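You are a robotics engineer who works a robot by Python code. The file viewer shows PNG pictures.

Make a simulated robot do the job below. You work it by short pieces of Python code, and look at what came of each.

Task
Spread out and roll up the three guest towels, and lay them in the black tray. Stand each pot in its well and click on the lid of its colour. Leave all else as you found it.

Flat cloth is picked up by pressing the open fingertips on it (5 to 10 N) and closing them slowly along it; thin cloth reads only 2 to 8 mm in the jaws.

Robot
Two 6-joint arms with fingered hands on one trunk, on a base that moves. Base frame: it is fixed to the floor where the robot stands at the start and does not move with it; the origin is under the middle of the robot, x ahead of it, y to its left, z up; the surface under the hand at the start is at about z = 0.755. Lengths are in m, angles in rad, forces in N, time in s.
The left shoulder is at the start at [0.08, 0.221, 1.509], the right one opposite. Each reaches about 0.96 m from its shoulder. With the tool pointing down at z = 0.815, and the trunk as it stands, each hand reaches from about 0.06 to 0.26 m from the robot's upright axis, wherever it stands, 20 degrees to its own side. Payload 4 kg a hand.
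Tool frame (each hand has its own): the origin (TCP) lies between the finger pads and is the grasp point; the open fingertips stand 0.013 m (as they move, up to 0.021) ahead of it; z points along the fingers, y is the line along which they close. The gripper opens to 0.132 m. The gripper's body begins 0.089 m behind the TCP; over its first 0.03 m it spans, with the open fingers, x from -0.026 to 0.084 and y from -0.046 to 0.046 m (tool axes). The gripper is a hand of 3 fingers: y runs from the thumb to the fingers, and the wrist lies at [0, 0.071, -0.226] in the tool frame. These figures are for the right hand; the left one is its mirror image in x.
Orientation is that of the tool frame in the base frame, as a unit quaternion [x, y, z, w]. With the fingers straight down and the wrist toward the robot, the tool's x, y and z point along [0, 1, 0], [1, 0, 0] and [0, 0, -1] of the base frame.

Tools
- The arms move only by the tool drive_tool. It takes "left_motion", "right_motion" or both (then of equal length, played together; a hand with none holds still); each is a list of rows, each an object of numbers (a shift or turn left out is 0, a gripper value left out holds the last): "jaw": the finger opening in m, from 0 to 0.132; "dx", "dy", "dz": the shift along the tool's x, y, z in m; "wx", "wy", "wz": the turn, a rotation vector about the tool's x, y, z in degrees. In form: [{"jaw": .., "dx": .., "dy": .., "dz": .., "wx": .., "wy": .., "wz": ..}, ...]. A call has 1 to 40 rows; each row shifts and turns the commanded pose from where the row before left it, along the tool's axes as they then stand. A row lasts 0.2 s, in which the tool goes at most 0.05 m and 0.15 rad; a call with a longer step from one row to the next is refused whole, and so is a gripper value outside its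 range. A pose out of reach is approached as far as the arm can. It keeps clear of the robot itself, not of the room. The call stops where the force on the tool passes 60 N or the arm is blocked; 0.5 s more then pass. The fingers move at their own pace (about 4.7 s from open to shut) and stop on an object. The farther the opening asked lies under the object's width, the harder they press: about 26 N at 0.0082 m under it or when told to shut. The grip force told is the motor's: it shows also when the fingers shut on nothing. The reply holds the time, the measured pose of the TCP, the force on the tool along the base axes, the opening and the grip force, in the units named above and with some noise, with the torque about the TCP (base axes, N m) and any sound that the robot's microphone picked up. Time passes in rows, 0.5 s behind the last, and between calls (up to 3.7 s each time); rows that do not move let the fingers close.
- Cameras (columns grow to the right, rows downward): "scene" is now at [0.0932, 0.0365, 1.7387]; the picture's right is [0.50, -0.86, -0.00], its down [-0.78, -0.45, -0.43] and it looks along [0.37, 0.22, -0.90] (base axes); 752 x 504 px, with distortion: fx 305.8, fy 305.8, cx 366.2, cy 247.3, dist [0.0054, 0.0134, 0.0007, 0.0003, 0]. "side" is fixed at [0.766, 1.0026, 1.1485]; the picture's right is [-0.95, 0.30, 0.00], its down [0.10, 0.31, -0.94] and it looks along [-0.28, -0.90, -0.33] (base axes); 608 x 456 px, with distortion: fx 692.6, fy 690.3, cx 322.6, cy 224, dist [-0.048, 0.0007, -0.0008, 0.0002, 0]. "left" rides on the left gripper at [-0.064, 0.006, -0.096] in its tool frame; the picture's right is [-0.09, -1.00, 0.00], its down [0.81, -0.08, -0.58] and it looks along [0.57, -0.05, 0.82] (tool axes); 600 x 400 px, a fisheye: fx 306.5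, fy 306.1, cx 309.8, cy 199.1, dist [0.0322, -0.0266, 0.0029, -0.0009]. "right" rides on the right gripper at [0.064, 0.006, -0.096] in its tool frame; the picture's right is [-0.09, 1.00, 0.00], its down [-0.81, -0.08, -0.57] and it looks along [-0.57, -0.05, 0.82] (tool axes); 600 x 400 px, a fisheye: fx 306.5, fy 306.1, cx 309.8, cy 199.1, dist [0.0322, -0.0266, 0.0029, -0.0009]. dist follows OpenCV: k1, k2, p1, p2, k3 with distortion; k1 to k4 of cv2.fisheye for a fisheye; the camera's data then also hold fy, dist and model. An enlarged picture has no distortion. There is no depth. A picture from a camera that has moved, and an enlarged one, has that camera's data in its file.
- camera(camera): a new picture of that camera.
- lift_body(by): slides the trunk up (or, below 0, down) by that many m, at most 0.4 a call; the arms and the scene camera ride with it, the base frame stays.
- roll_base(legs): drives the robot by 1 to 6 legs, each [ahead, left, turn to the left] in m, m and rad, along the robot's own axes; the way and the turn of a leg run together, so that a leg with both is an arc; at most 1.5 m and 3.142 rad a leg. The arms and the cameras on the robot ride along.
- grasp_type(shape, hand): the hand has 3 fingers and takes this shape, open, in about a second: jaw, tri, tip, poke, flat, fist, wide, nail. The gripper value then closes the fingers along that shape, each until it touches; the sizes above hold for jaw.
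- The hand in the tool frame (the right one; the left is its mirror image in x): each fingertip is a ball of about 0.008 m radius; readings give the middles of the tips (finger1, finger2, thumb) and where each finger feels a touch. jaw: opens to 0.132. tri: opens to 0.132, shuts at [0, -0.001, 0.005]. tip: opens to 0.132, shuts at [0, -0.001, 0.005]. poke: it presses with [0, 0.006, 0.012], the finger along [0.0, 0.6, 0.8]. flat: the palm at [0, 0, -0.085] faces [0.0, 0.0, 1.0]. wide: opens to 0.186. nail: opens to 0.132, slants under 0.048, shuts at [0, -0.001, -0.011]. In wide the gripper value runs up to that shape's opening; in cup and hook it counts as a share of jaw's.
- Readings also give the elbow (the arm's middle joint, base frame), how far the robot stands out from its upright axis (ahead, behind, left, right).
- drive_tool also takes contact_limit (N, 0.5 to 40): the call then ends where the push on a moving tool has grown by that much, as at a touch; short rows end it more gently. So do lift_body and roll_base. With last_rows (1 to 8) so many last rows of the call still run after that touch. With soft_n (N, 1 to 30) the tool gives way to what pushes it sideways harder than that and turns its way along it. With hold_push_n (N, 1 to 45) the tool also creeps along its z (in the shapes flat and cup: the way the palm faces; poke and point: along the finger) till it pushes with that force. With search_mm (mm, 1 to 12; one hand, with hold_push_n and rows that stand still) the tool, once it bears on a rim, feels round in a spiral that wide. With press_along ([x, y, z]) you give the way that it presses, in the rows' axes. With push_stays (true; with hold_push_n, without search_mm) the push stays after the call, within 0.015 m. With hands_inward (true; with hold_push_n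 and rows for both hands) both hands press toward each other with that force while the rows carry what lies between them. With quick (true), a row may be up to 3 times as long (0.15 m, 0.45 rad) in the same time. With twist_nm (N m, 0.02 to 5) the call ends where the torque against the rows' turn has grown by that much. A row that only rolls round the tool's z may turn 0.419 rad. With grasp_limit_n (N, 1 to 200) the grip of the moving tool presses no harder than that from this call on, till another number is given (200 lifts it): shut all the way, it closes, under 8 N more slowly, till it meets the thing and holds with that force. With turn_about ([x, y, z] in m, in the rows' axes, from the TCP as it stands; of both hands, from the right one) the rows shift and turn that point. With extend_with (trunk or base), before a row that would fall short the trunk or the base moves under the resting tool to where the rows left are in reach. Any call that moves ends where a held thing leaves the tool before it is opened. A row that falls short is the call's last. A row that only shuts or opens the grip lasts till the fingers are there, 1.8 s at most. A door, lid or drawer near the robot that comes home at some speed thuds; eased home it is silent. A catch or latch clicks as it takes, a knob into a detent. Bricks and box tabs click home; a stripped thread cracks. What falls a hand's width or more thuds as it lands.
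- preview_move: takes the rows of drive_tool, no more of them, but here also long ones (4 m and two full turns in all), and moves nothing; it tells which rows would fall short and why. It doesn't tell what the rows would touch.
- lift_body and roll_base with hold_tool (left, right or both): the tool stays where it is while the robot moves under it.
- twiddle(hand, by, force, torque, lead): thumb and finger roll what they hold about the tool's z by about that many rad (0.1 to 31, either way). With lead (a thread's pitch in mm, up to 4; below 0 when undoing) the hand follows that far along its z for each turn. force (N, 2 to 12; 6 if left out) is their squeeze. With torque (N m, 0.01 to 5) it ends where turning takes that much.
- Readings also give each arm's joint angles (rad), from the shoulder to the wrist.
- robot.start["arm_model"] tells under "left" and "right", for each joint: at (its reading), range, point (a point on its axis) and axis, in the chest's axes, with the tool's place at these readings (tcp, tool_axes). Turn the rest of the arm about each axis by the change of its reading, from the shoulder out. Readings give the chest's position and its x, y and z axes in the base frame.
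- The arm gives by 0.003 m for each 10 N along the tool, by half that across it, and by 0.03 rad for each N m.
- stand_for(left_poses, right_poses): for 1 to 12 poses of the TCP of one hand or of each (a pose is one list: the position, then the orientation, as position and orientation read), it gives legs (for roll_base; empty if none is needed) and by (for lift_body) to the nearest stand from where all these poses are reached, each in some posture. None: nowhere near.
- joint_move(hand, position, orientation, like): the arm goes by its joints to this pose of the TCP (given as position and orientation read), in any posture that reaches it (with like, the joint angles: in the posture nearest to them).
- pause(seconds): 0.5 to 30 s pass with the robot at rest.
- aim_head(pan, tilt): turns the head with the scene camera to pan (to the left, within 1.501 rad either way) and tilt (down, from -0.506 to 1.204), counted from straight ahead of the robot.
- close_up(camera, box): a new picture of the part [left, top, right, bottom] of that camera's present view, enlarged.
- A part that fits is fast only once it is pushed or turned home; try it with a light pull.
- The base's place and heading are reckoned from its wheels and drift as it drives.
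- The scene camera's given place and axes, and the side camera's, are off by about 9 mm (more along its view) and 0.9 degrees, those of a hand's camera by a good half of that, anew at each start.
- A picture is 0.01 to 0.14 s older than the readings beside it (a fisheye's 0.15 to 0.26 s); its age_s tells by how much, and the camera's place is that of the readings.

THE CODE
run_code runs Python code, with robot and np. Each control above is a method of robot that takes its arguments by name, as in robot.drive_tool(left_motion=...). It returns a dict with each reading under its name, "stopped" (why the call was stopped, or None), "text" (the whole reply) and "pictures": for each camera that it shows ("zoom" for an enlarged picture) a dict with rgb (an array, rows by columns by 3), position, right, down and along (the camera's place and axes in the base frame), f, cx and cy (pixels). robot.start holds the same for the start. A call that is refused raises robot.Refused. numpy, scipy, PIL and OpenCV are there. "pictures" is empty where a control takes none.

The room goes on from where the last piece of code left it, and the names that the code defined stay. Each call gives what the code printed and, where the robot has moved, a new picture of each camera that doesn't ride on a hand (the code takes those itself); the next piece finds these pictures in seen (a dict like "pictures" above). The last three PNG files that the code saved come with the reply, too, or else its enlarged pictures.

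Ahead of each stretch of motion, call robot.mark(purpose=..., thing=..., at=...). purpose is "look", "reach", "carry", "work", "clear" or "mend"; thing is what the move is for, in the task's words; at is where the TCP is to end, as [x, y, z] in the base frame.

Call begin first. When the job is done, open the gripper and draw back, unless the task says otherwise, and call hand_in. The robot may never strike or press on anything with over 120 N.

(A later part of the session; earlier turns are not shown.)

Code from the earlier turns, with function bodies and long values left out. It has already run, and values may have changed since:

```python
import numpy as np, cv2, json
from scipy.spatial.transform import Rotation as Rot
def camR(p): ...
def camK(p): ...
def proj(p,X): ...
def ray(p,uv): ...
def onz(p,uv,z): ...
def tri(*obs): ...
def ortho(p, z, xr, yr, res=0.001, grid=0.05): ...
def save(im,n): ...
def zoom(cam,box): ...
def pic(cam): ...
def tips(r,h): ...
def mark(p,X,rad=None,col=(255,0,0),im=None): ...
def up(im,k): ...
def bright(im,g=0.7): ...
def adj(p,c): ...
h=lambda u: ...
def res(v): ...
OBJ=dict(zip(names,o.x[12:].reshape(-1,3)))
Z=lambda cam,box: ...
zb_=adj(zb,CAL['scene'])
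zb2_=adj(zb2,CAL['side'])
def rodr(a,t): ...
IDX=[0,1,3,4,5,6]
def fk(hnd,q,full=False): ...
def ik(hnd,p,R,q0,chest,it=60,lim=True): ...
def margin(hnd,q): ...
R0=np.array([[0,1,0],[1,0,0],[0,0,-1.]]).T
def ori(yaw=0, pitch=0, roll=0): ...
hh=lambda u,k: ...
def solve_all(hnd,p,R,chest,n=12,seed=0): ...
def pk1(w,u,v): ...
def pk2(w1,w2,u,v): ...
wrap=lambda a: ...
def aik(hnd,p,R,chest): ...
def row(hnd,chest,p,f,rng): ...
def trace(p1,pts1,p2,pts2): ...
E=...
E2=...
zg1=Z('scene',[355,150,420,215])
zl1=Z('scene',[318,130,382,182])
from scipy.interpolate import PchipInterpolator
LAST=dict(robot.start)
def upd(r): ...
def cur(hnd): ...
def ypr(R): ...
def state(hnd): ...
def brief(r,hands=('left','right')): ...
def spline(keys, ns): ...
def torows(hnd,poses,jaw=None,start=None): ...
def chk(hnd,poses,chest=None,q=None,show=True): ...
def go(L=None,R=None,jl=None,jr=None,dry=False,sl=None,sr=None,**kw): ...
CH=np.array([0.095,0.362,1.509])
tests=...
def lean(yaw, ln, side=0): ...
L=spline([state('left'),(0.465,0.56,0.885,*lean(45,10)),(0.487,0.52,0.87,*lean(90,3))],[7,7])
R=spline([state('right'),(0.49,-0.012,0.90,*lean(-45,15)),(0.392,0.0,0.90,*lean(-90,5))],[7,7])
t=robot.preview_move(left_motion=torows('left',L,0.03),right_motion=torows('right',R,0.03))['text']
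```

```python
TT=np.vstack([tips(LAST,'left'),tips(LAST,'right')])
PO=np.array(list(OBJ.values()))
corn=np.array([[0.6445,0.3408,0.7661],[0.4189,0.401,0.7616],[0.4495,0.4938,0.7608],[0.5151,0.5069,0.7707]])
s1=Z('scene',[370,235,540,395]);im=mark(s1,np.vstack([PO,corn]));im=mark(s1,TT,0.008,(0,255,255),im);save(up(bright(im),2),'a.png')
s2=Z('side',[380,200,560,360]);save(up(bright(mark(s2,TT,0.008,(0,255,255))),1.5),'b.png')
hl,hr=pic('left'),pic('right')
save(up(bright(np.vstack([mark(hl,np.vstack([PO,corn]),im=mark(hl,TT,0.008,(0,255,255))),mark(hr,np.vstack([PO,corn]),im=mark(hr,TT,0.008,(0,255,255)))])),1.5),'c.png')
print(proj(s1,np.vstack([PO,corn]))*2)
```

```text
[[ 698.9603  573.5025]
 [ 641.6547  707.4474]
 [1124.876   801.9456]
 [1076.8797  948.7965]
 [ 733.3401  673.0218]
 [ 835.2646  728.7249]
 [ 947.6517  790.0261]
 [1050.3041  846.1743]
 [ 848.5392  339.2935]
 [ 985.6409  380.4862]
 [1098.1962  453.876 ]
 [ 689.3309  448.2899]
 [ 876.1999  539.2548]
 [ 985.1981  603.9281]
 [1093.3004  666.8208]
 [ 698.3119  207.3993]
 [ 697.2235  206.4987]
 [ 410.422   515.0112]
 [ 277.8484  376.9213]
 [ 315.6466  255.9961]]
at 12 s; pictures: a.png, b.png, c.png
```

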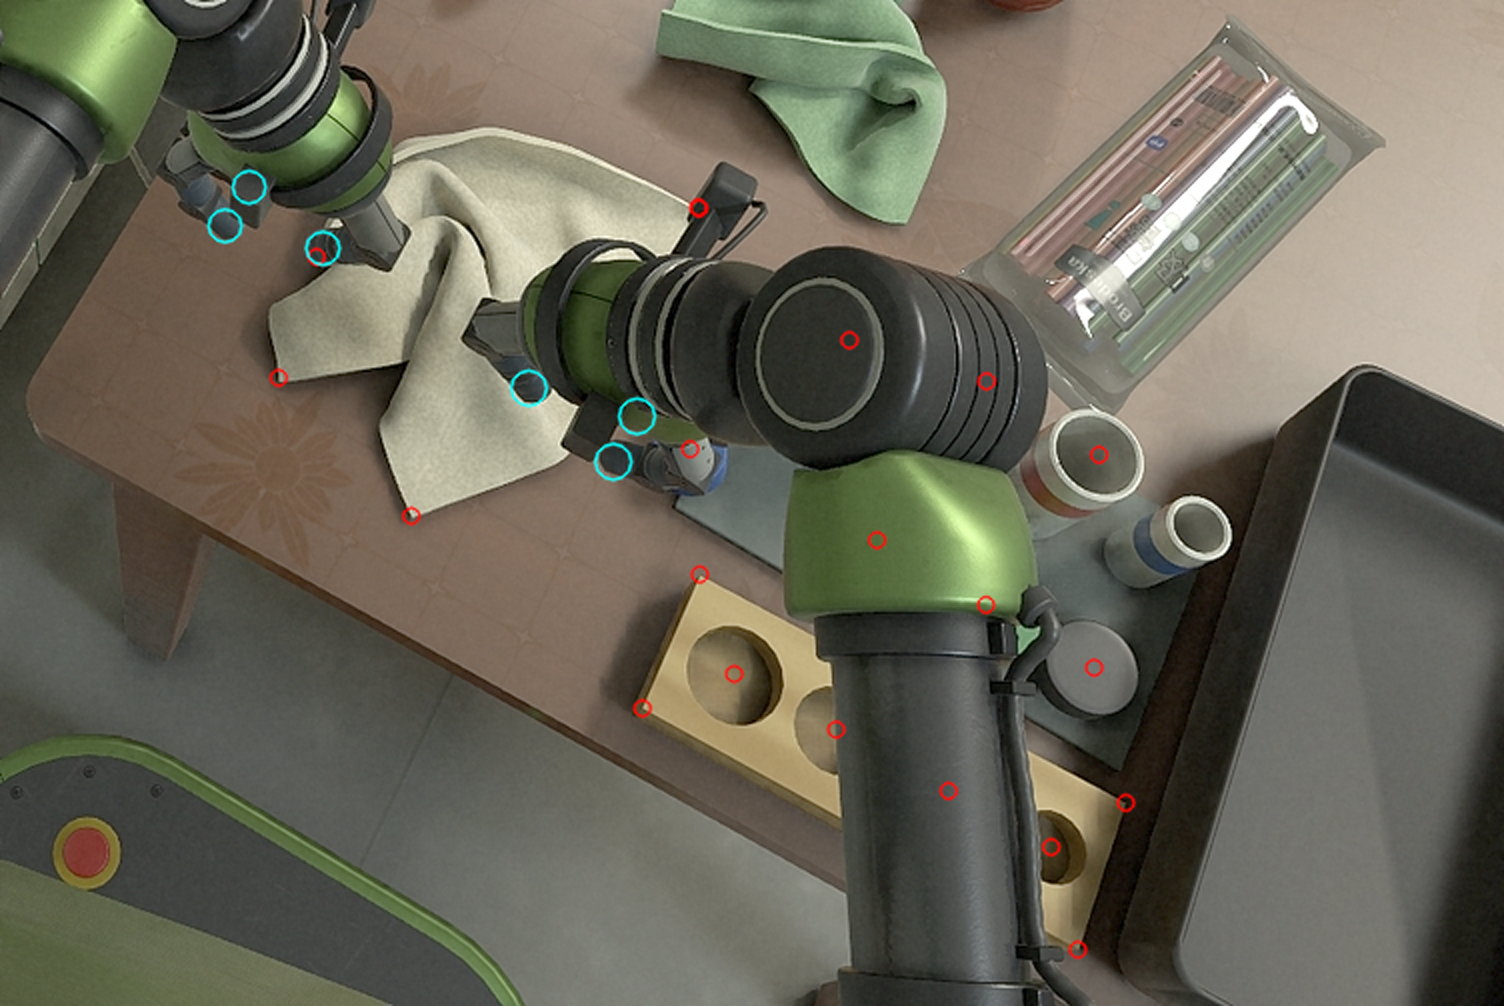

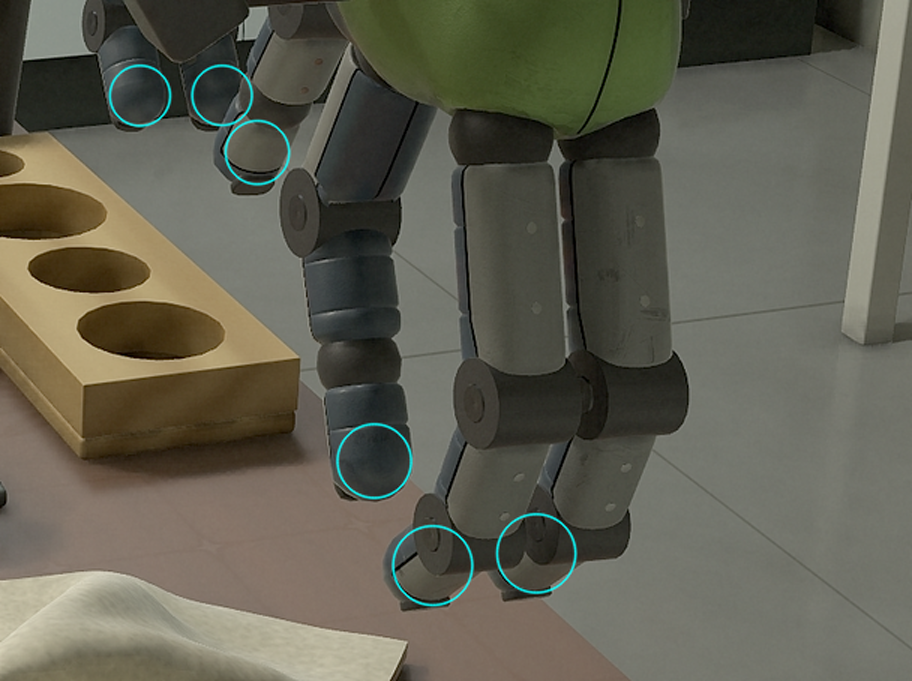

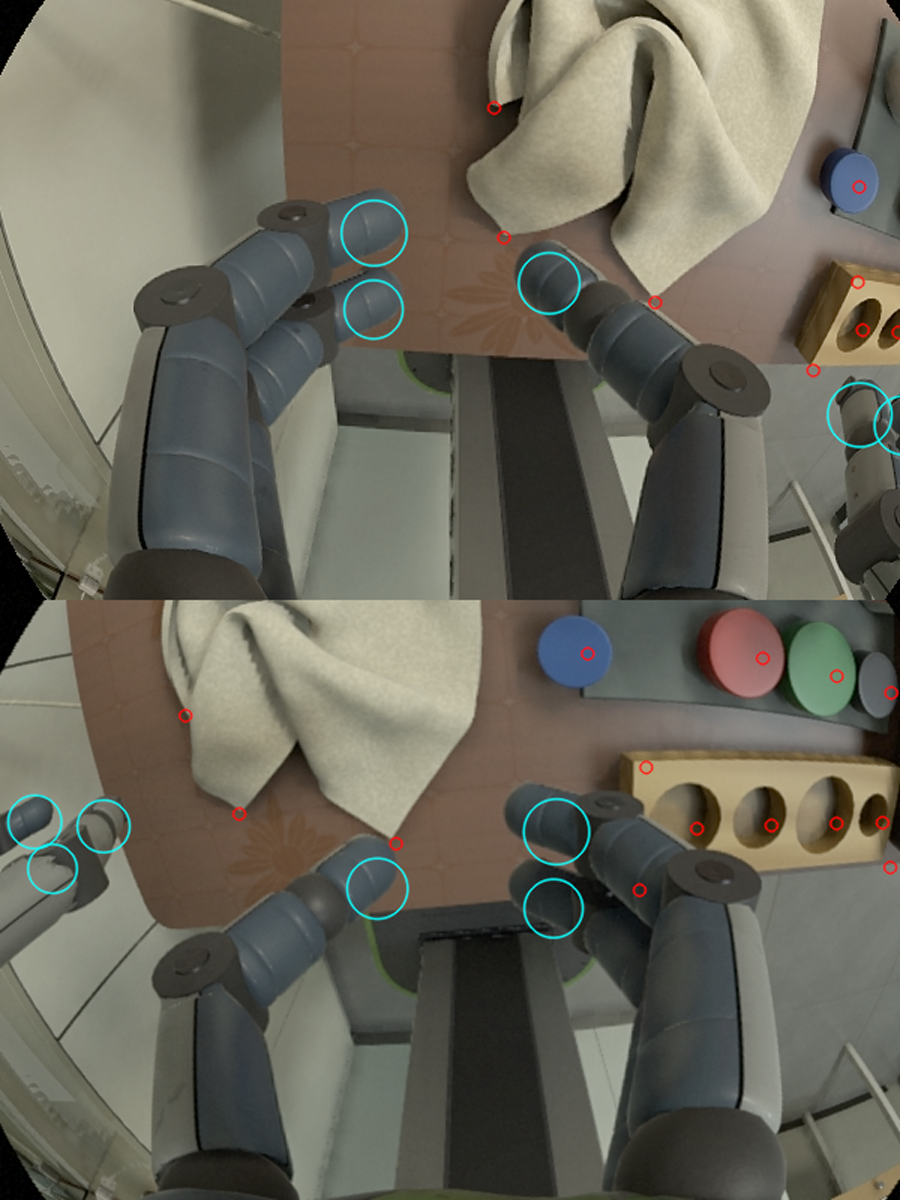

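```python
ZT=0.7555
def pinch(hands,push=6,jaw0=None):
    a={h+'_motion':[{} , {}, {'jaw':0.0},{}] for h in hands}
    for h in hands: a[h+'_motion']=[{'dz':0.0},{'dz':0.0},{'dz':0.0},{'jaw':0.0},{'dz':0.0}]
    r=upd(robot.drive_tool(**a,hold_push_n=push));brief(r,hands);return r
robot.mark(purpose='reach',thing='beige guest towel',at=[0.483,0.487,0.772])
L=spline([state('left'),(0.483,0.489,0.81,90,0,0),(0.483,0.487,0.775,90,0,0)],[3,3])
go(L,None,0.03)
r=pinch(['left']);print(r['text'])
s2=Z('side',[300,270,560,450]);save(up(bright(s2['rgb']),1.5),'a.png')
save(up(bright(pic('left')['rgb']),1.5),'b.png')
```

```text
t 13.5 stopped None
  left [0.4831 0.4867 0.7763] [89.9  0.1 -0.1] jaw 0.0285 grip 0.1 F [0.2, 0.0, 3.5]
t 16.4 stopped None
  left [0.4834 0.4861 0.7749] [89.9  0.1 -0.1] jaw 0.004 grip 25.6 F [0.0, -1.3, 4.1]
t: 16.4
left_position: [0.4834, 0.4861, 0.7749]
left_orientation: [0.001, 1.0, -0.001, 0.001]
left_ft_force: [0.0, -1.3, 4.1]
left_mean force: [-0.2, -0.94, 5.23]
left_torque: [0.02, -0.08, 0.02]
left_grip_width: 0.004
left_finger_force: 25.6
left_shape: jaw
left_fingertips: [[-0.0118, 0.0026, 0.0044], [0.0119, 0.0027, 0.0042], [0.0003, -0.0132, 0.0032]]
left_joint angles: [-0.065, -0.072, 0.0, 1.361, 0.728, -1.311, 1.436]
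left_elbow: [0.164, 0.58, 1.132]
right_position: [0.4616, 0.3555, 0.9011]
right_orientation: [0.999, -0.003, 0.045, 0.001]
right_ft_force: [0.5, 0.2, 0.0]
right_mean force: [0.23, 0.33, -0.03]
right_torque: [-0.03, 0.05, 0.01]
right_grip_width: 0.0304
right_finger_force: 0.0
right_shape: jaw
right_fingertips: [[0.0114, 0.0235, 0.0051], [-0.0122, 0.023, 0.0049], [-0.0009, -0.024, 0.0045]]
right_joint angles: [-0.475, -0.154, 0.0, 1.817, 0.597, -1.285, 1.951]
right_elbow: [0.132, 0.13, 1.132]
left joints allow a turn about the tool's z of: [2.618, -1.222]
trunk travel left (down, up): [-0.761, 0.079]
robot x, y, heading: [0.0703, 0.36, -0.009]
stands out: [0.5, 0.29, 0.3, 0.32]
chest position: [0.0733, 0.3604, 1.5086]
chest axes: [[1.0, -0.007, -0.0012], [0.007, 1.0, -0.0001], [0.0012, 0.0001, 1.0]]
head pan, tilt: [0.527, 1.121]
at 16 s; pictures: scene, side, a.png, b.png
```

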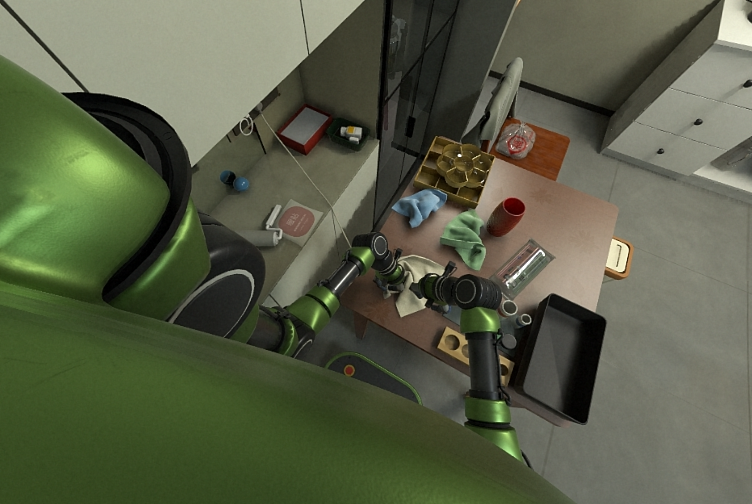

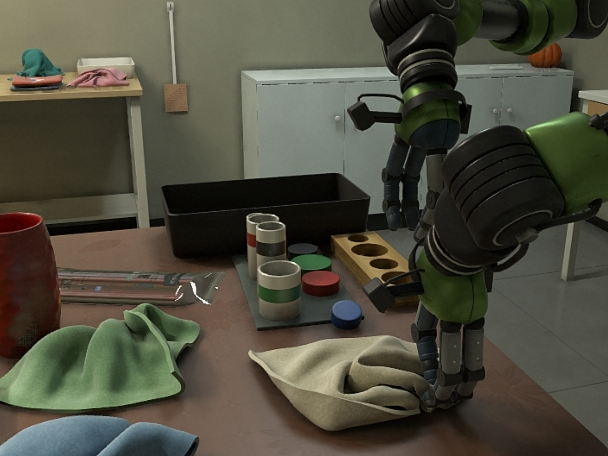

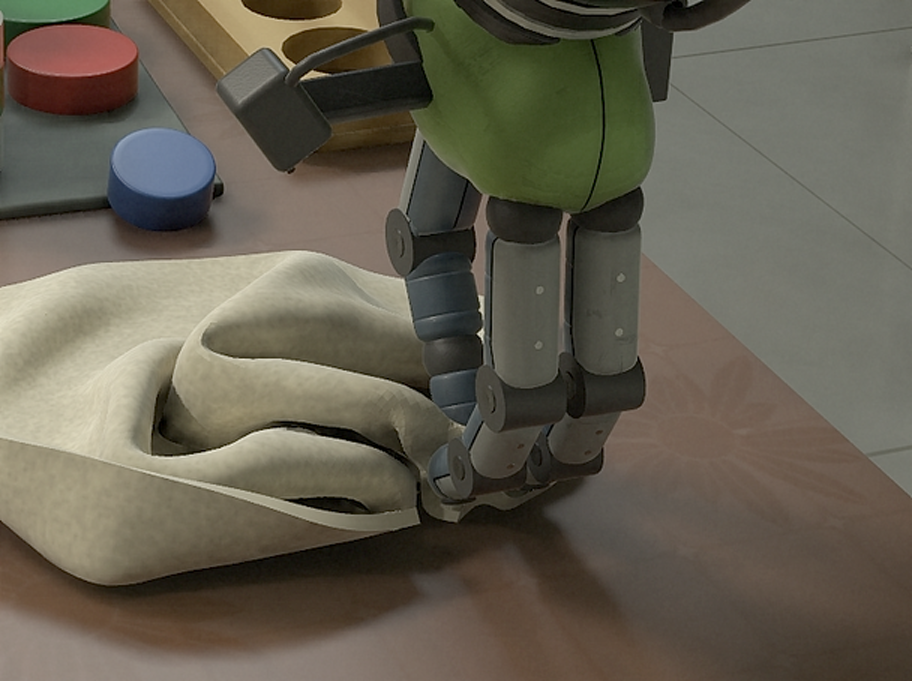

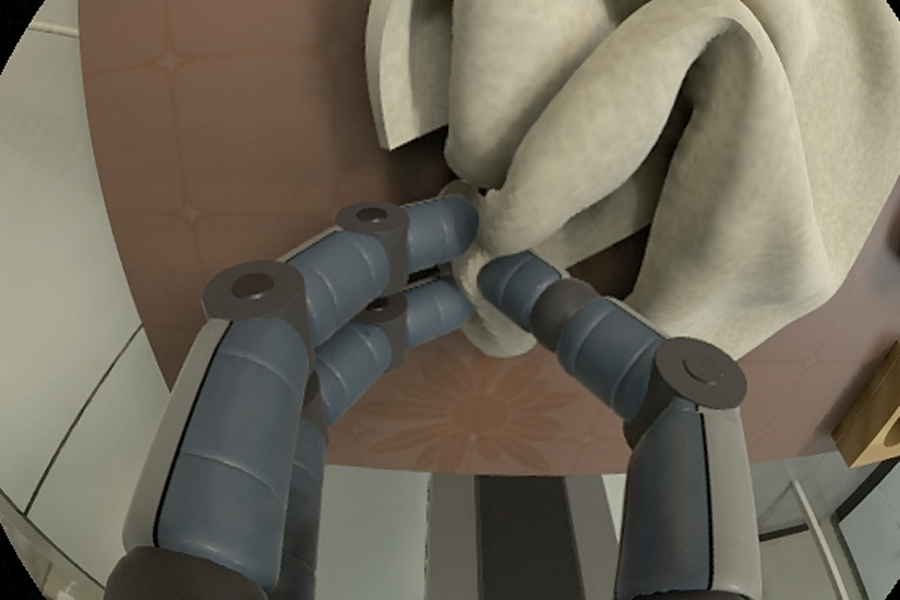

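```python
robot.mark(purpose='work',thing='beige guest towel',at=[0.46,0.555,0.80])
L=spline([state('left'),(0.478,0.505,0.792,85,0,0),(0.46,0.56,0.80,65,0,0)],[3,4])
R=spline([state('right'),(0.46,0.385,0.86,-90,0,2),(0.46,0.402,0.815,-90,0,0)],[3,4])
chk('left',L);chk('right',R)
go(L,R)
s2=Z('side',[280,250,580,450]);save(up(bright(s2['rgb']),1.5),'a.png')
hr=pic('right');save(up(bright(hr['rgb']),1.5),'b.png')
s1=Z('scene',[360,240,470,330]);save(ortho(s1,0.762,(0.36,0.68),(0.28,0.62),0.0005,0.02),'c.png')
```

```text
left margin,row,joint (np.float64(0.25), 6, 4) max step 0.12 end q [ 0.13 -0.06  1.42  0.59 -1.75  1.  ]
right margin,row,joint (np.float64(0.75), 0, 4) max step 0.07 end q [-0.56 -0.01  1.41  0.66 -1.09  1.91]
t 19.3 stopped None
  left [0.4604 0.5618 0.7984] [65.  -0.1  0. ] jaw 0.0037 grip 26.1 F [0.2, -0.8, 0.0]
  right [0.4604 0.4034 0.8152] [-90.    0.    0.2] jaw 0.0304 grip 0.1 F [0.1, -0.1, 0.1]
at 19 s; pictures: scene, side, a.png, b.png, c.png
```

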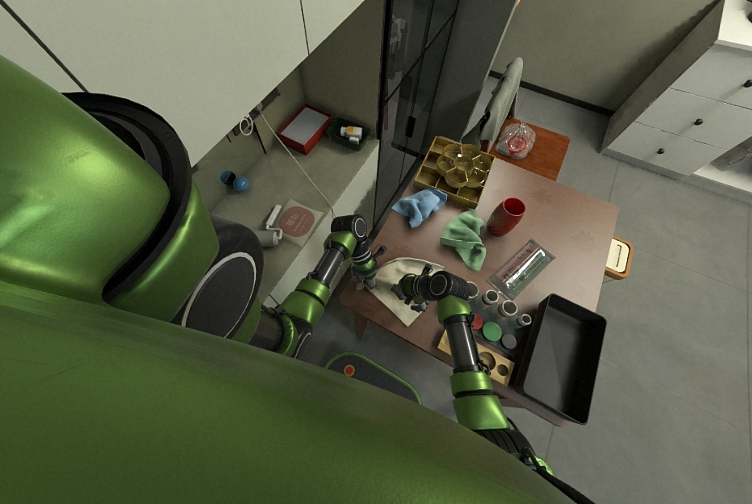

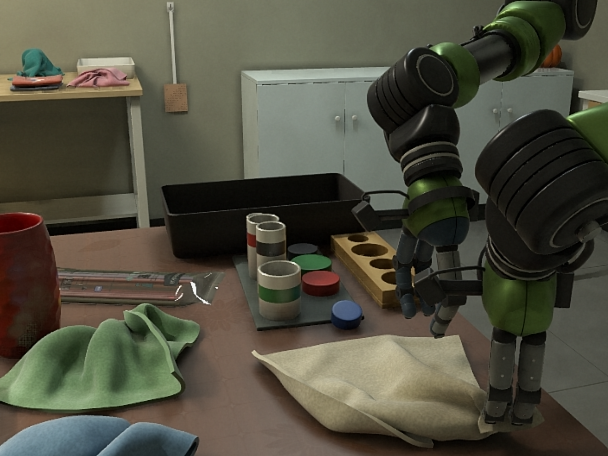

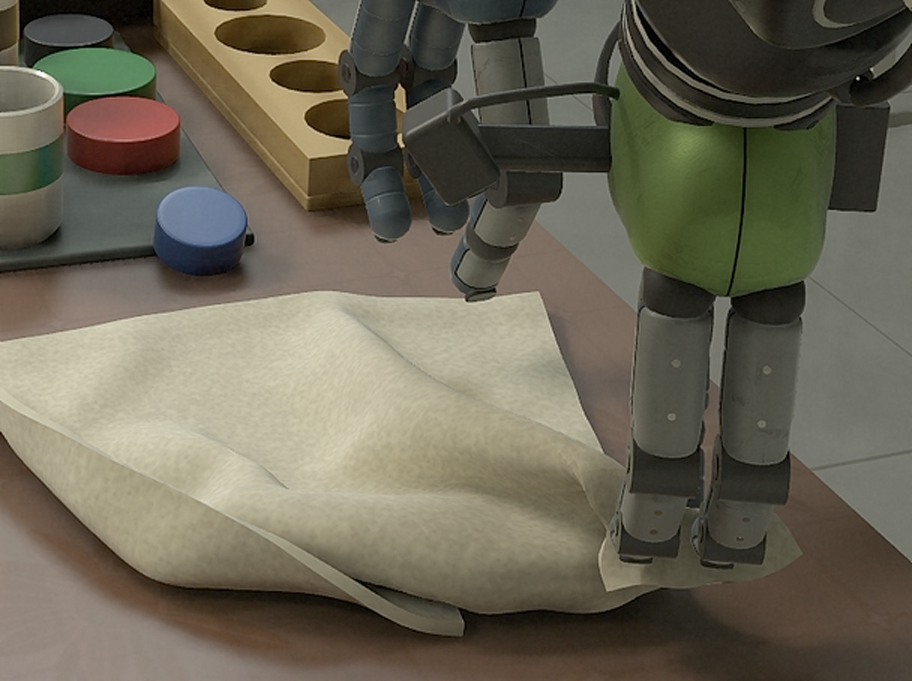

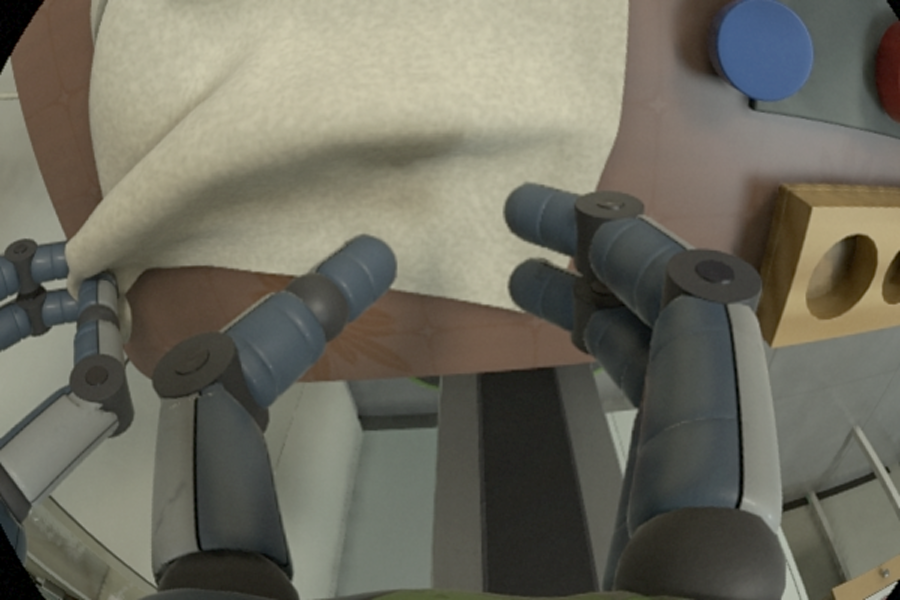

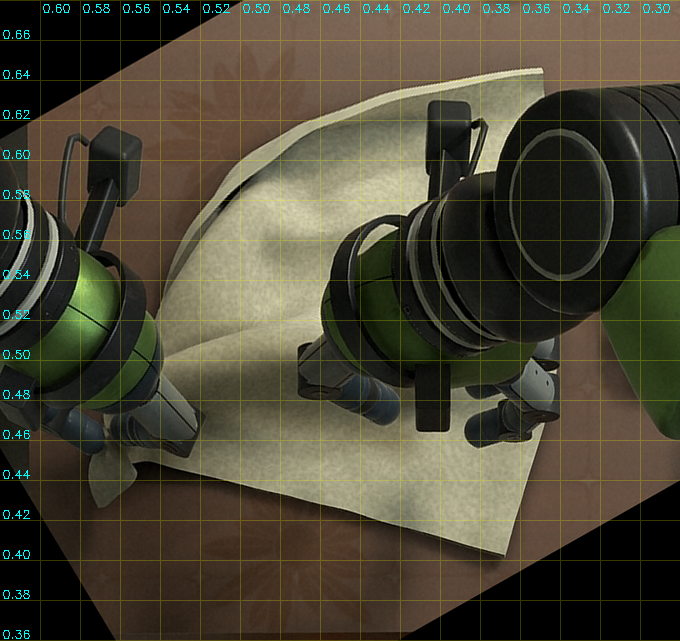

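```python
robot.mark(purpose='reach',thing='beige guest towel',at=[0.437,0.386,0.773])
R=spline([state('right'),(0.44,0.388,0.795,-68,0,0),(0.437,0.386,0.775,-60,0,0)],[3,2])
go(None,R)
r=pinch(['right'])
if r['right_grip_width']>0.002:
    robot.mark(purpose='work',thing='beige guest towel',at=[0.61,0.367,1.03])
    L=spline([state('left'),(0.455,0.562,0.83,*lean(55,3)),(0.52,0.555,0.95,*lean(45,22)),(0.61,0.552,1.03,*lean(45,35))],[3,4,4])
    R=spline([state('right'),(0.448,0.381,0.83,*lean(-55,3)),(0.52,0.372,0.95,*lean(-45,22)),(0.61,0.368,1.03,*lean(-45,35))],[3,4,4])
    chk('left',L);chk('right',R)
    go(L,R)
save(up(bright(pic('right')['rgb']),1.5),'b.png')
```

```text
Traceback (most recent call last):
  File "code16", line 4, in <module>
    go(None,R)
    ~~^^^^^^^^
  File "code11", line 49, in go
    if R is not None:a['right_motion']=torows('right',R,jr,sr)
                                       ~~~~~~^^^^^^^^^^^^^^^^^
  File "code11", line 32, in torows
    assert np.linalg.norm(d)<=0.05 and np.linalg.norm(w)<=8.59,(hnd,i,np.linalg.norm(d),np.linalg.norm(w))
           ^^^^^^^^^^^^^^^^^^^^^^^^^^^^^^^^^^^^^^^^^^^^^^^^^^^
AssertionError: ('right', 0, np.float64(0.012833515396984513), np.float64(8.724386771069495))
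at 19 s; pictures: none, as the robot has not moved
```

```python
def stepsize(s0,poses):
    P=[np.array(s0,float)]+[np.array(p,float) for p in poses];out=[]
    for a,b in zip(P[:-1],P[1:]):
        out.append(max(np.linalg.norm(b[:3]-a[:3])/0.049,np.degrees(Rot.from_matrix(ori(*a[3:6]).T@ori(*b[3:6])).magnitude())/8.5))
    return np.array(out)
def refine(paths,starts,jaws):
    n=len(paths[0]);c=np.max([stepsize(s,p) for s,p in zip(starts,paths)],0)
    if c.max()<=1:return paths,jaws
    w=np.maximum(c*1.03,1);T=np.r_[0,np.cumsum(w)];m=int(np.ceil(T[-1]));tt=np.interp(np.linspace(0,T[-1],m+1)[1:],T,np.arange(n+1))
    P=[[np.array([np.interp(t,np.arange(n+1),np.array([s]+list(p),float)[:,k]) for k in range(6)]) for t in tt] for s,p in zip(starts,paths)]
    J=[([j[min(n-1,max(0,int(np.ceil(t-1e-6))-1))] for t in tt] if isinstance(j,(list,tuple,np.ndarray)) else j) for j in jaws]
    return P,J
def go(L=None,R=None,jl=None,jr=None,dry=False,sl=None,sr=None,check=True,**kw):
    H=[(h,p,j,state(h) if s is None else np.array(s,float)) for h,p,j,s in(('left',L,jl,sl),('right',R,jr,sr)) if p is not None]
    P,J=refine([x[1] for x in H],[x[3] for x in H],[x[2] for x in H])
    a={x[0]+'_motion':torows(x[0],p,j,x[3]) for x,p,j in zip(H,P,J)}
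    if dry or check:
        t=robot.preview_move(**a)['text']
        if dry or 'fall short' in t:
            for x,p in zip(H,P):chk(x[0],p)
            print(len(P[0]),'rows;',t)
            if dry:return
            raise RuntimeError('would fall short')
    r=upd(robot.drive_tool(**a,**kw));brief(r,[x[0] for x in H]);return r
go(None,R)
r=pinch(['right'])
if r['right_grip_width']>0.002:
    robot.mark(purpose='work',thing='beige guest towel',at=[0.61,0.367,1.03])
    L=spline([state('left'),(0.455,0.562,0.83,*lean(55,3)),(0.52,0.555,0.95,*lean(45,22)),(0.61,0.552,1.03,*lean(45,35))],[3,4,4])
    R=spline([state('right'),(0.448,0.381,0.83,*lean(-55,3)),(0.52,0.372,0.95,*lean(-45,22)),(0.61,0.368,1.03,*lean(-45,35))],[3,4,4])
    chk('left',L);chk('right',R)
    go(L,R)
save(up(bright(pic('right')['rgb']),1.5),'b.png')
```

```text
t 21.1 stopped None
  right [0.4366 0.3861 0.7749] [-59.7   0.1  -0.2] jaw 0.0304 grip 0.1 F [0.4, 0.5, 0.0]
t 24.3 stopped None
  right [0.4377 0.3865 0.7714] [-59.8   0.1  -0.1] jaw 0.0 grip 25.5 F [0.8, 0.2, 3.1]
at 24 s; pictures: scene, side, b.png
```

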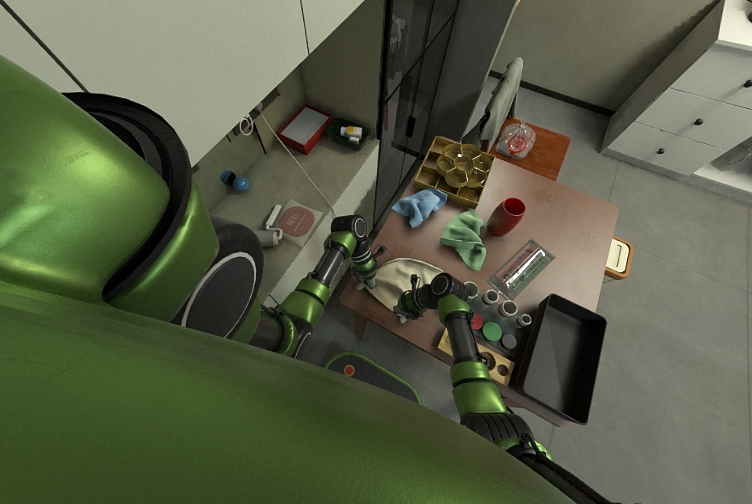

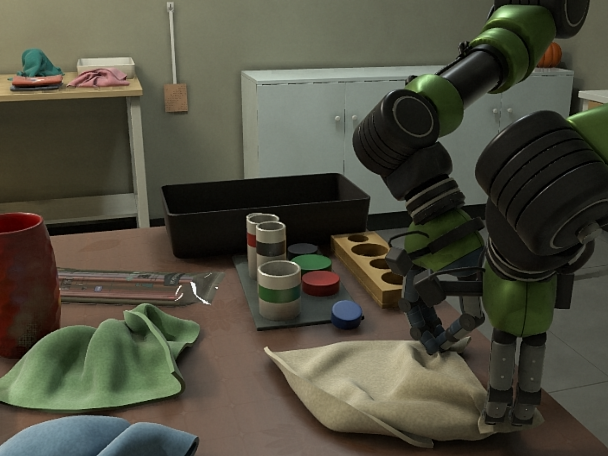

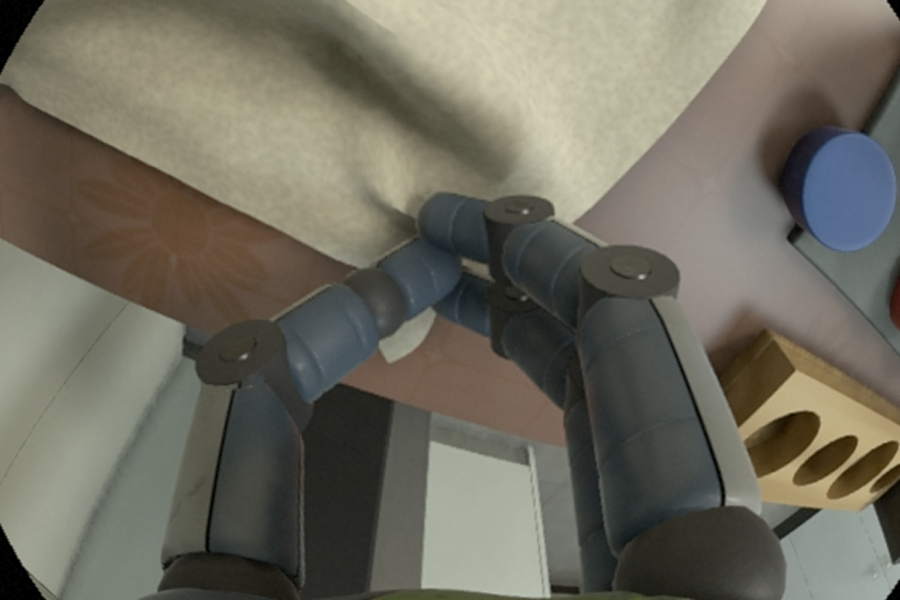

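```python
print(r['text'][r['text'].find('right_position'):r['text'].find('trunk')])
s2=Z('side',[385,295,495,375]);save(up(bright(s2['rgb']),1.5),'a.png')
save(up(bright(pic('left')['rgb']),1.5),'b.png')
s1=Z('scene',[380,290,430,335]);save(bright(s1['rgb']),'c.png')
```

```text
right_position: [0.4377, 0.3865, 0.7714]
right_orientation: [0.965, 0.26, -0.001, -0.001]
right_ft_force: [0.8, 0.2, 3.1]
right_mean force: [0.41, 0.05, 4.96]
right_torque: [0.02, 0.07, 0.03]
right_grip_width: 0.0
right_finger_force: 25.5
right_shape: jaw
right_fingertips: [[0.0115, 0.0005, 0.004], [-0.0118, -0.0011, 0.0044], [0.0, -0.0057, 0.0019]]
right_joint angles: [-0.529, 0.051, 0.0, 1.216, 0.723, -1.342, 1.368]
right_elbow: [0.199, 0.167, 1.136]
right joints allow a turn about the tool's z of: [1.222, -4.712]
at 24 s; pictures: a.png, b.png, c.png
```

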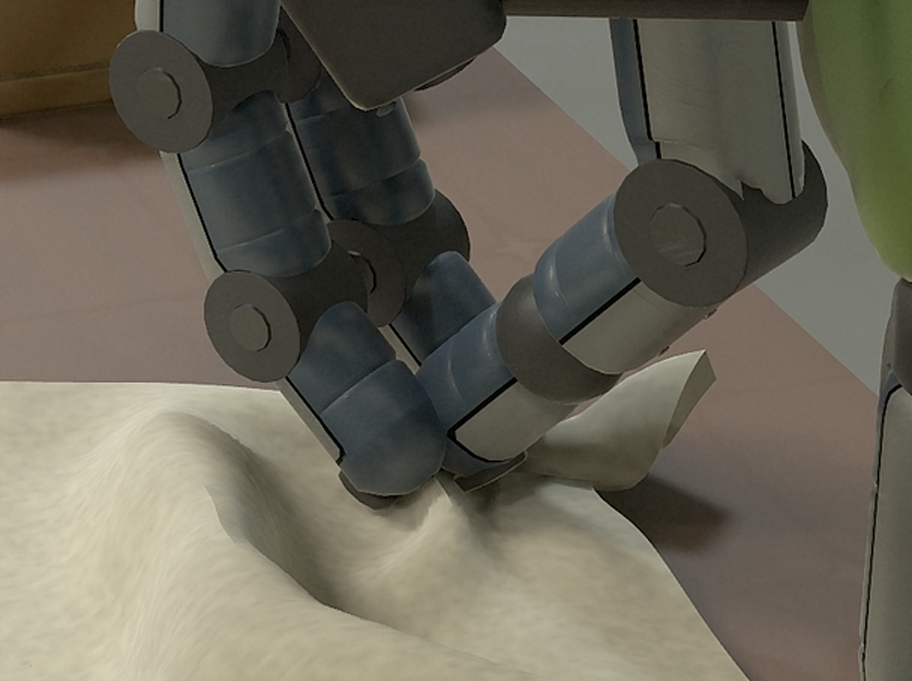

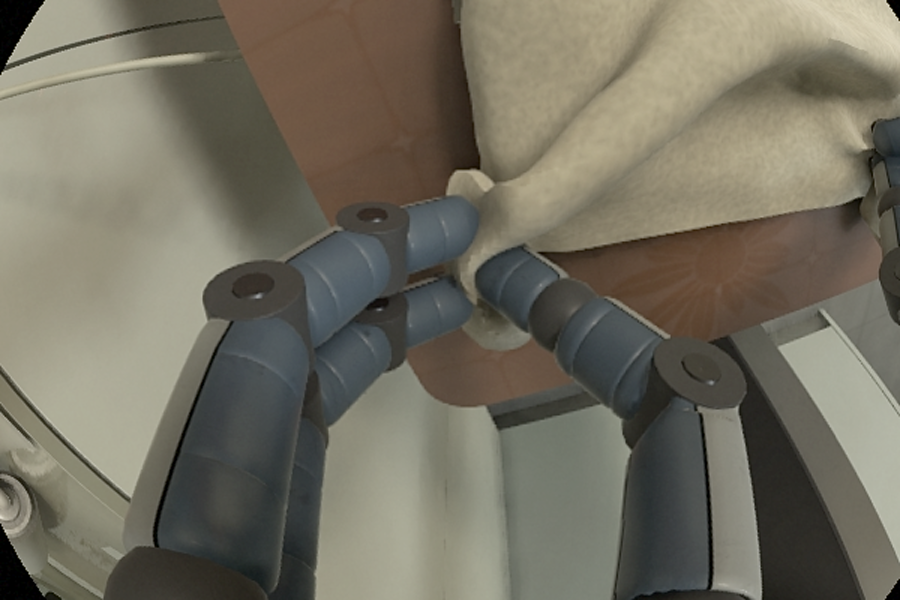

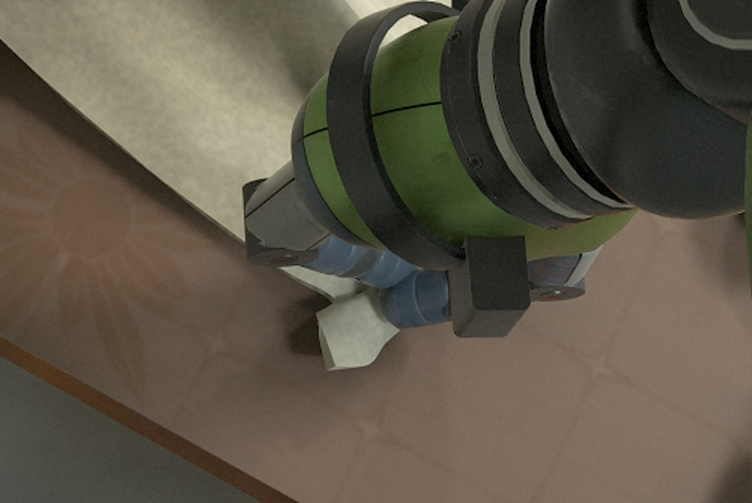

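```python
robot.mark(purpose='work',thing='beige guest towel',at=[0.455,0.378,0.85])
L=spline([state('left'),(0.458,0.562,0.85,*lean(55,6))],[4])
R=spline([state('right'),(0.455,0.380,0.85,*lean(-55,6))],[4])
go(L,R)
s2=Z('side',[300,230,560,450]);save(up(bright(s2['rgb']),1.5),'a.png')
```

```text
t 25.6 stopped None
  left [0.457  0.5615 0.8501] [55.3 -3.5 -4.7] jaw 0.0034 grip 26.4 F [0.2, -0.6, 0.3]
  right [0.4533 0.3794 0.8483] [-55.7  -3.2   4.8] jaw 0.0 grip 26.3 F [0.4, 0.8, -0.4]
at 26 s; pictures: scene, side, a.png
```

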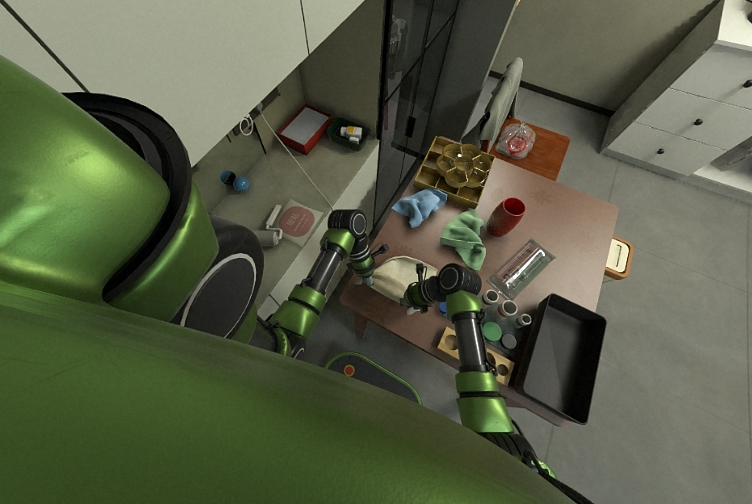

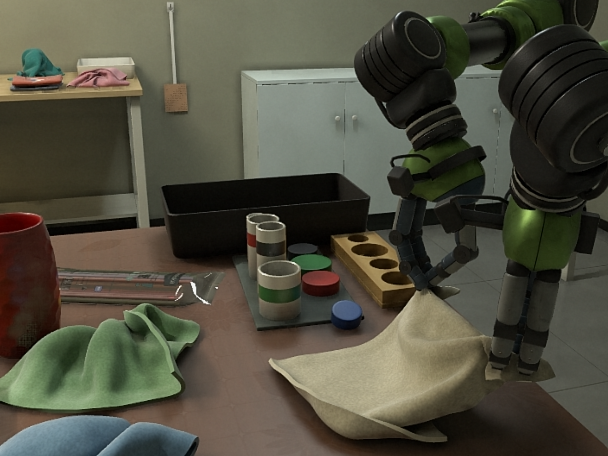

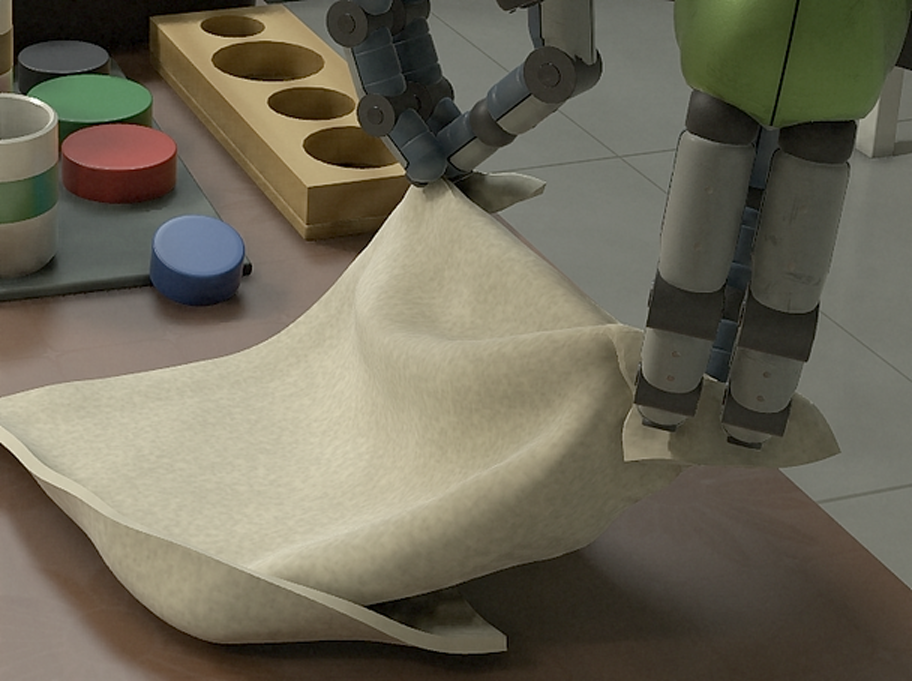

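```python
robot.mark(purpose='work',thing='beige guest towel',at=[0.61,0.367,1.03])
L=spline([state('left'),(0.52,0.557,0.96,*lean(45,24)),(0.61,0.553,1.03,*lean(45,36))],[4,4])
R=spline([state('right'),(0.52,0.372,0.96,*lean(-45,24)),(0.61,0.367,1.03,*lean(-45,36))],[4,4])
go(L,R)
s2=Z('side',[150,50,480,440]);save(up(bright(s2['rgb']),1.5),'a.png')
save(up(bright(np.vstack([pic('left')['rgb'],pic('right')['rgb']])),1.0),'b.png')
```

```text
t 28.0 stopped None
  left [0.6102 0.5537 1.0307] [ 51.  -24.4 -27.6] jaw 0.0034 grip 26.2 F [0.4, -0.5, 0.4]
  right [0.6097 0.3689 1.0313] [-50.7 -24.8  27.3] jaw 0.0 grip 3.2 F [-0.6, 0.5, -0.2]
at 30 s; pictures: scene, side, a.png, b.png
```

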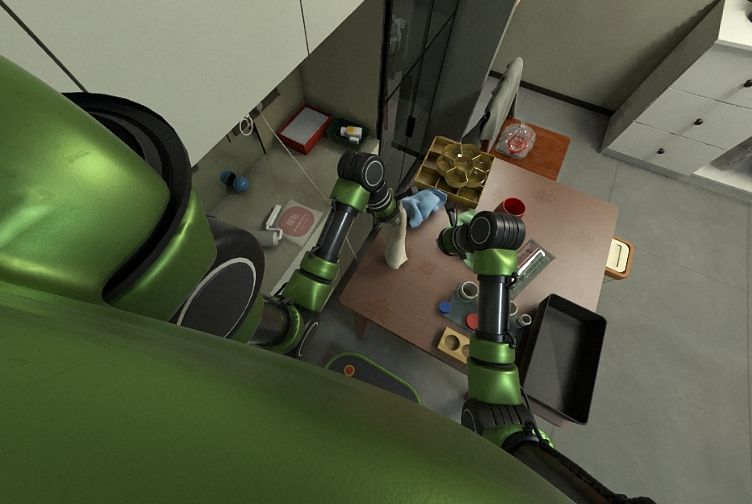

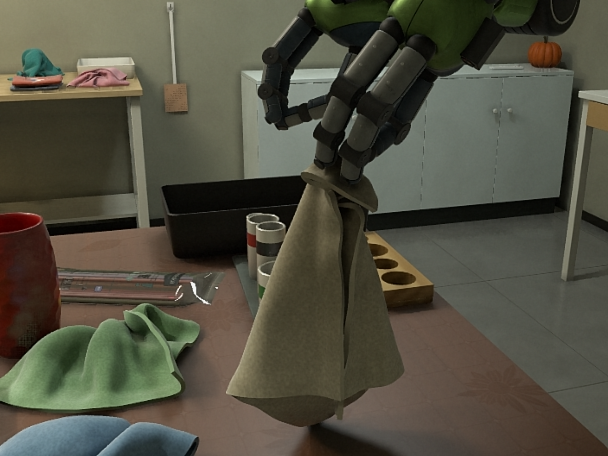

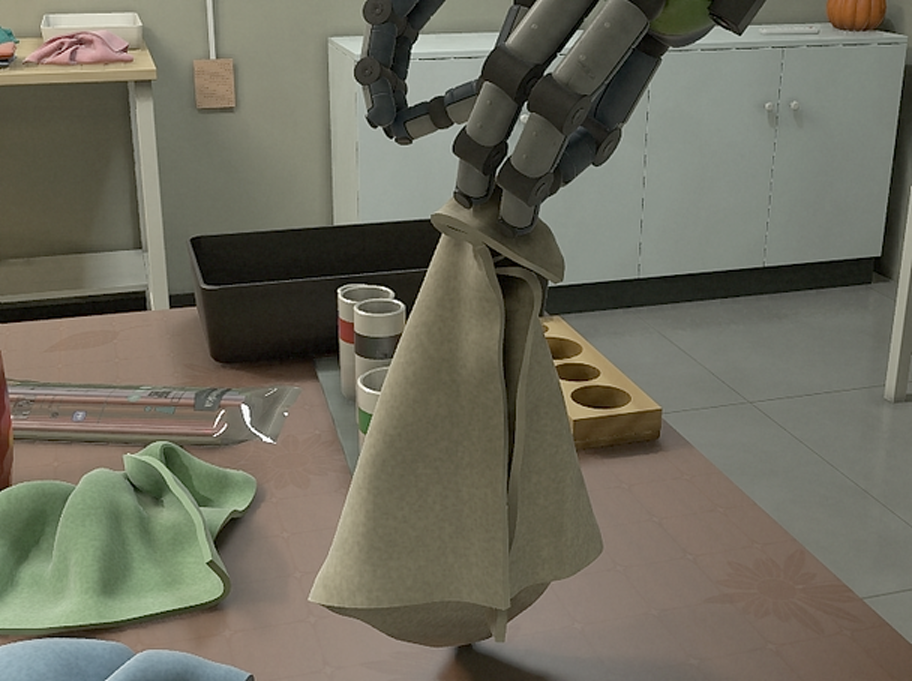

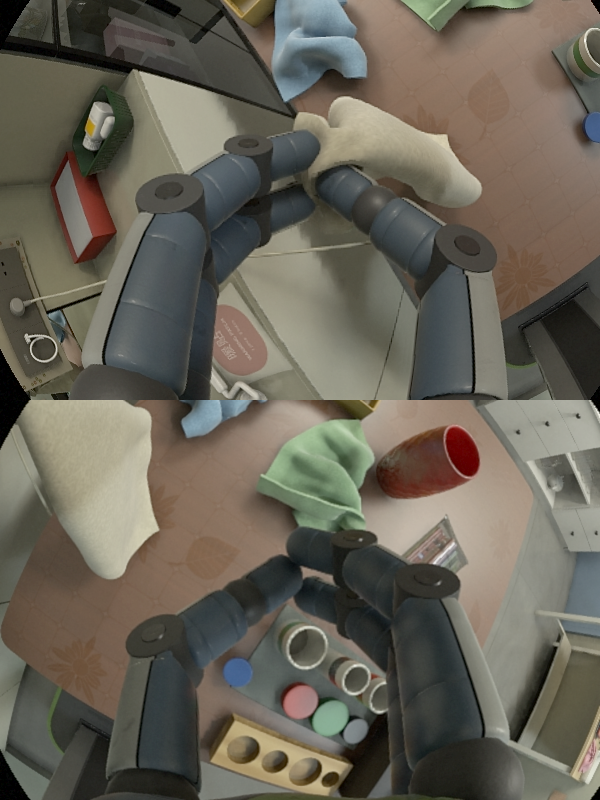

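```python
robot.mark(purpose='mend',thing='beige guest towel',at=[0.42,0.365,0.80])
L=spline([state('left'),(0.645,0.58,1.075,*lean(10,42)),(0.61,0.548,1.015,*lean(0,40)),(0.52,0.46,0.895,*lean(0,37,-5)),(0.435,0.378,0.805,*lean(0,35,-10))],[6,3,5,5])
R=spline([state('right'),(0.58,0.27,1.02,*lean(-35,33)),(0.55,0.19,1.0,*lean(-25,32)),(0.52,0.14,0.98,*lean(-15,30)),(0.51,0.13,0.97,*lean(-15,30))],[6,3,5,5])
chk('left',L);chk('right',R)
go(L,R,None,0.05)
s2=Z('side',[200,230,560,456]);save(up(bright(s2['rgb']),1.5),'a.png')
s1=Z('scene',[340,225,470,335]);save(ortho(s1,0.762,(0.34,0.72),(0.26,0.64),0.0005,0.02),'c.png')
```

```text
left margin,row,joint (np.float64(-0.07), 5, 4) max step 0.11 end q [-0.85 -0.12  1.49 -0.05 -1.56  0.86]
right margin,row,joint (np.float64(-0.06), 13, 4) max step 0.13 end q [ 0.09 -0.18  2.06  0.17 -2.04  0.19]
left margin,row,joint (np.float64(-0.07), 5, 4) max step 0.11 end q [-0.85 -0.12  1.49 -0.05 -1.56  0.86]
right margin,row,joint (np.float64(-0.06), 13, 4) max step 0.13 end q [ 0.09 -0.18  2.06  0.17 -2.04  0.19]
19 rows; left hand would fall short: row 2, 3, 5 (row 2: joint 5 at its end (1 is at the shoulder); short by 0.007 m and 0.052 rad; another posture of the arm reaches the last pose; with extend_with the robot looks for a place from which the rows are in reach)
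right hand would fall short: row 10, 12 (row 10: joint 5 at its end (1 is at the shoulder); short by 0.009 m and 0.035 rad; the last pose is in reach with the trunk moved by 0.05 m; with extend_with the robot looks for a place from which the rows are in reach)
left fingertips at the last pose, as now bent (base frame): [[0.44, 0.366, 0.8], [0.439, 0.39, 0.805], [0.426, 0.379, 0.796]]
right fingertips at the last pose, as now bent (base frame): [[0.515, 0.141, 0.968], [0.509, 0.118, 0.965], [0.508, 0.13, 0.968]]
Traceback (most recent call last):
  File "code21", line 6, in <module>
    go(L,R,None,0.05)
    ~~^^^^^^^^^^^^^^^
  File "code17", line 24, in go
    raise RuntimeError('would fall short')
RuntimeError: would fall short
at 31 s; pictures: scene, side
```

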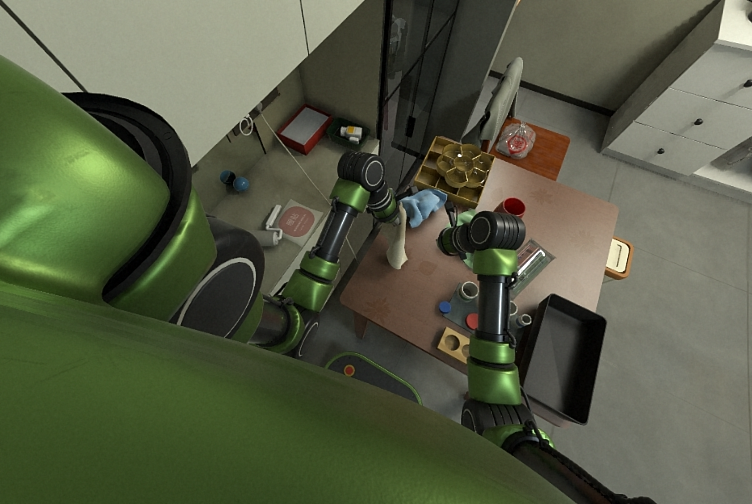

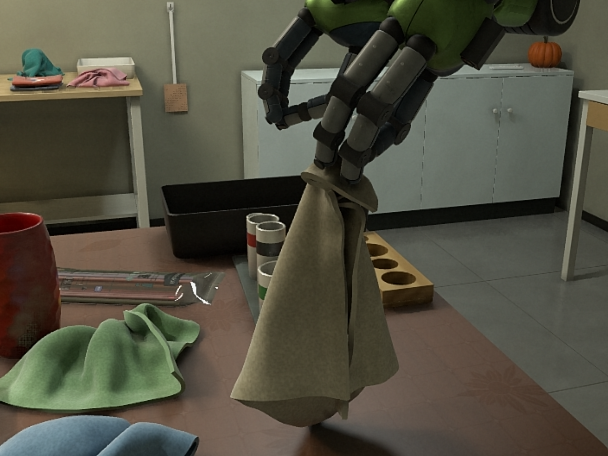

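```python
L=spline([state('left'),(0.645,0.58,1.075,*lean(10,50)),(0.61,0.548,1.015,*lean(0,48)),(0.52,0.46,0.895,*lean(0,41,-5)),(0.435,0.378,0.805,*lean(0,35,-10))],[6,3,5,5])
R=spline([state('right'),(0.58,0.27,1.02,*lean(-35,37)),(0.55,0.19,1.0,*lean(-25,38)),(0.53,0.14,0.98,*lean(-15,38)),(0.52,0.13,0.96,*lean(-15,36))],[6,3,5,5])
go(L,R,None,0.05)
s2=Z('side',[200,230,560,456]);save(up(bright(s2['rgb']),1.5),'a.png')
s1=Z('scene',[340,225,470,335]);save(ortho(s1,0.762,(0.34,0.72),(0.26,0.64),0.0005,0.02),'c.png')
```

```text
t 36.4 stopped None
  left [0.4351 0.3772 0.8038] [ -7.  -34.3  12.3] jaw 0.0034 grip 26.2 F [-0.4, -0.3, 1.3]
  right [0.5206 0.129  0.9596] [-18.4 -34.7  10.9] jaw 0.0493 grip 0.1 F [-0.3, 0.3, -0.1]
at 36 s; pictures: scene, side, a.png, c.png
```

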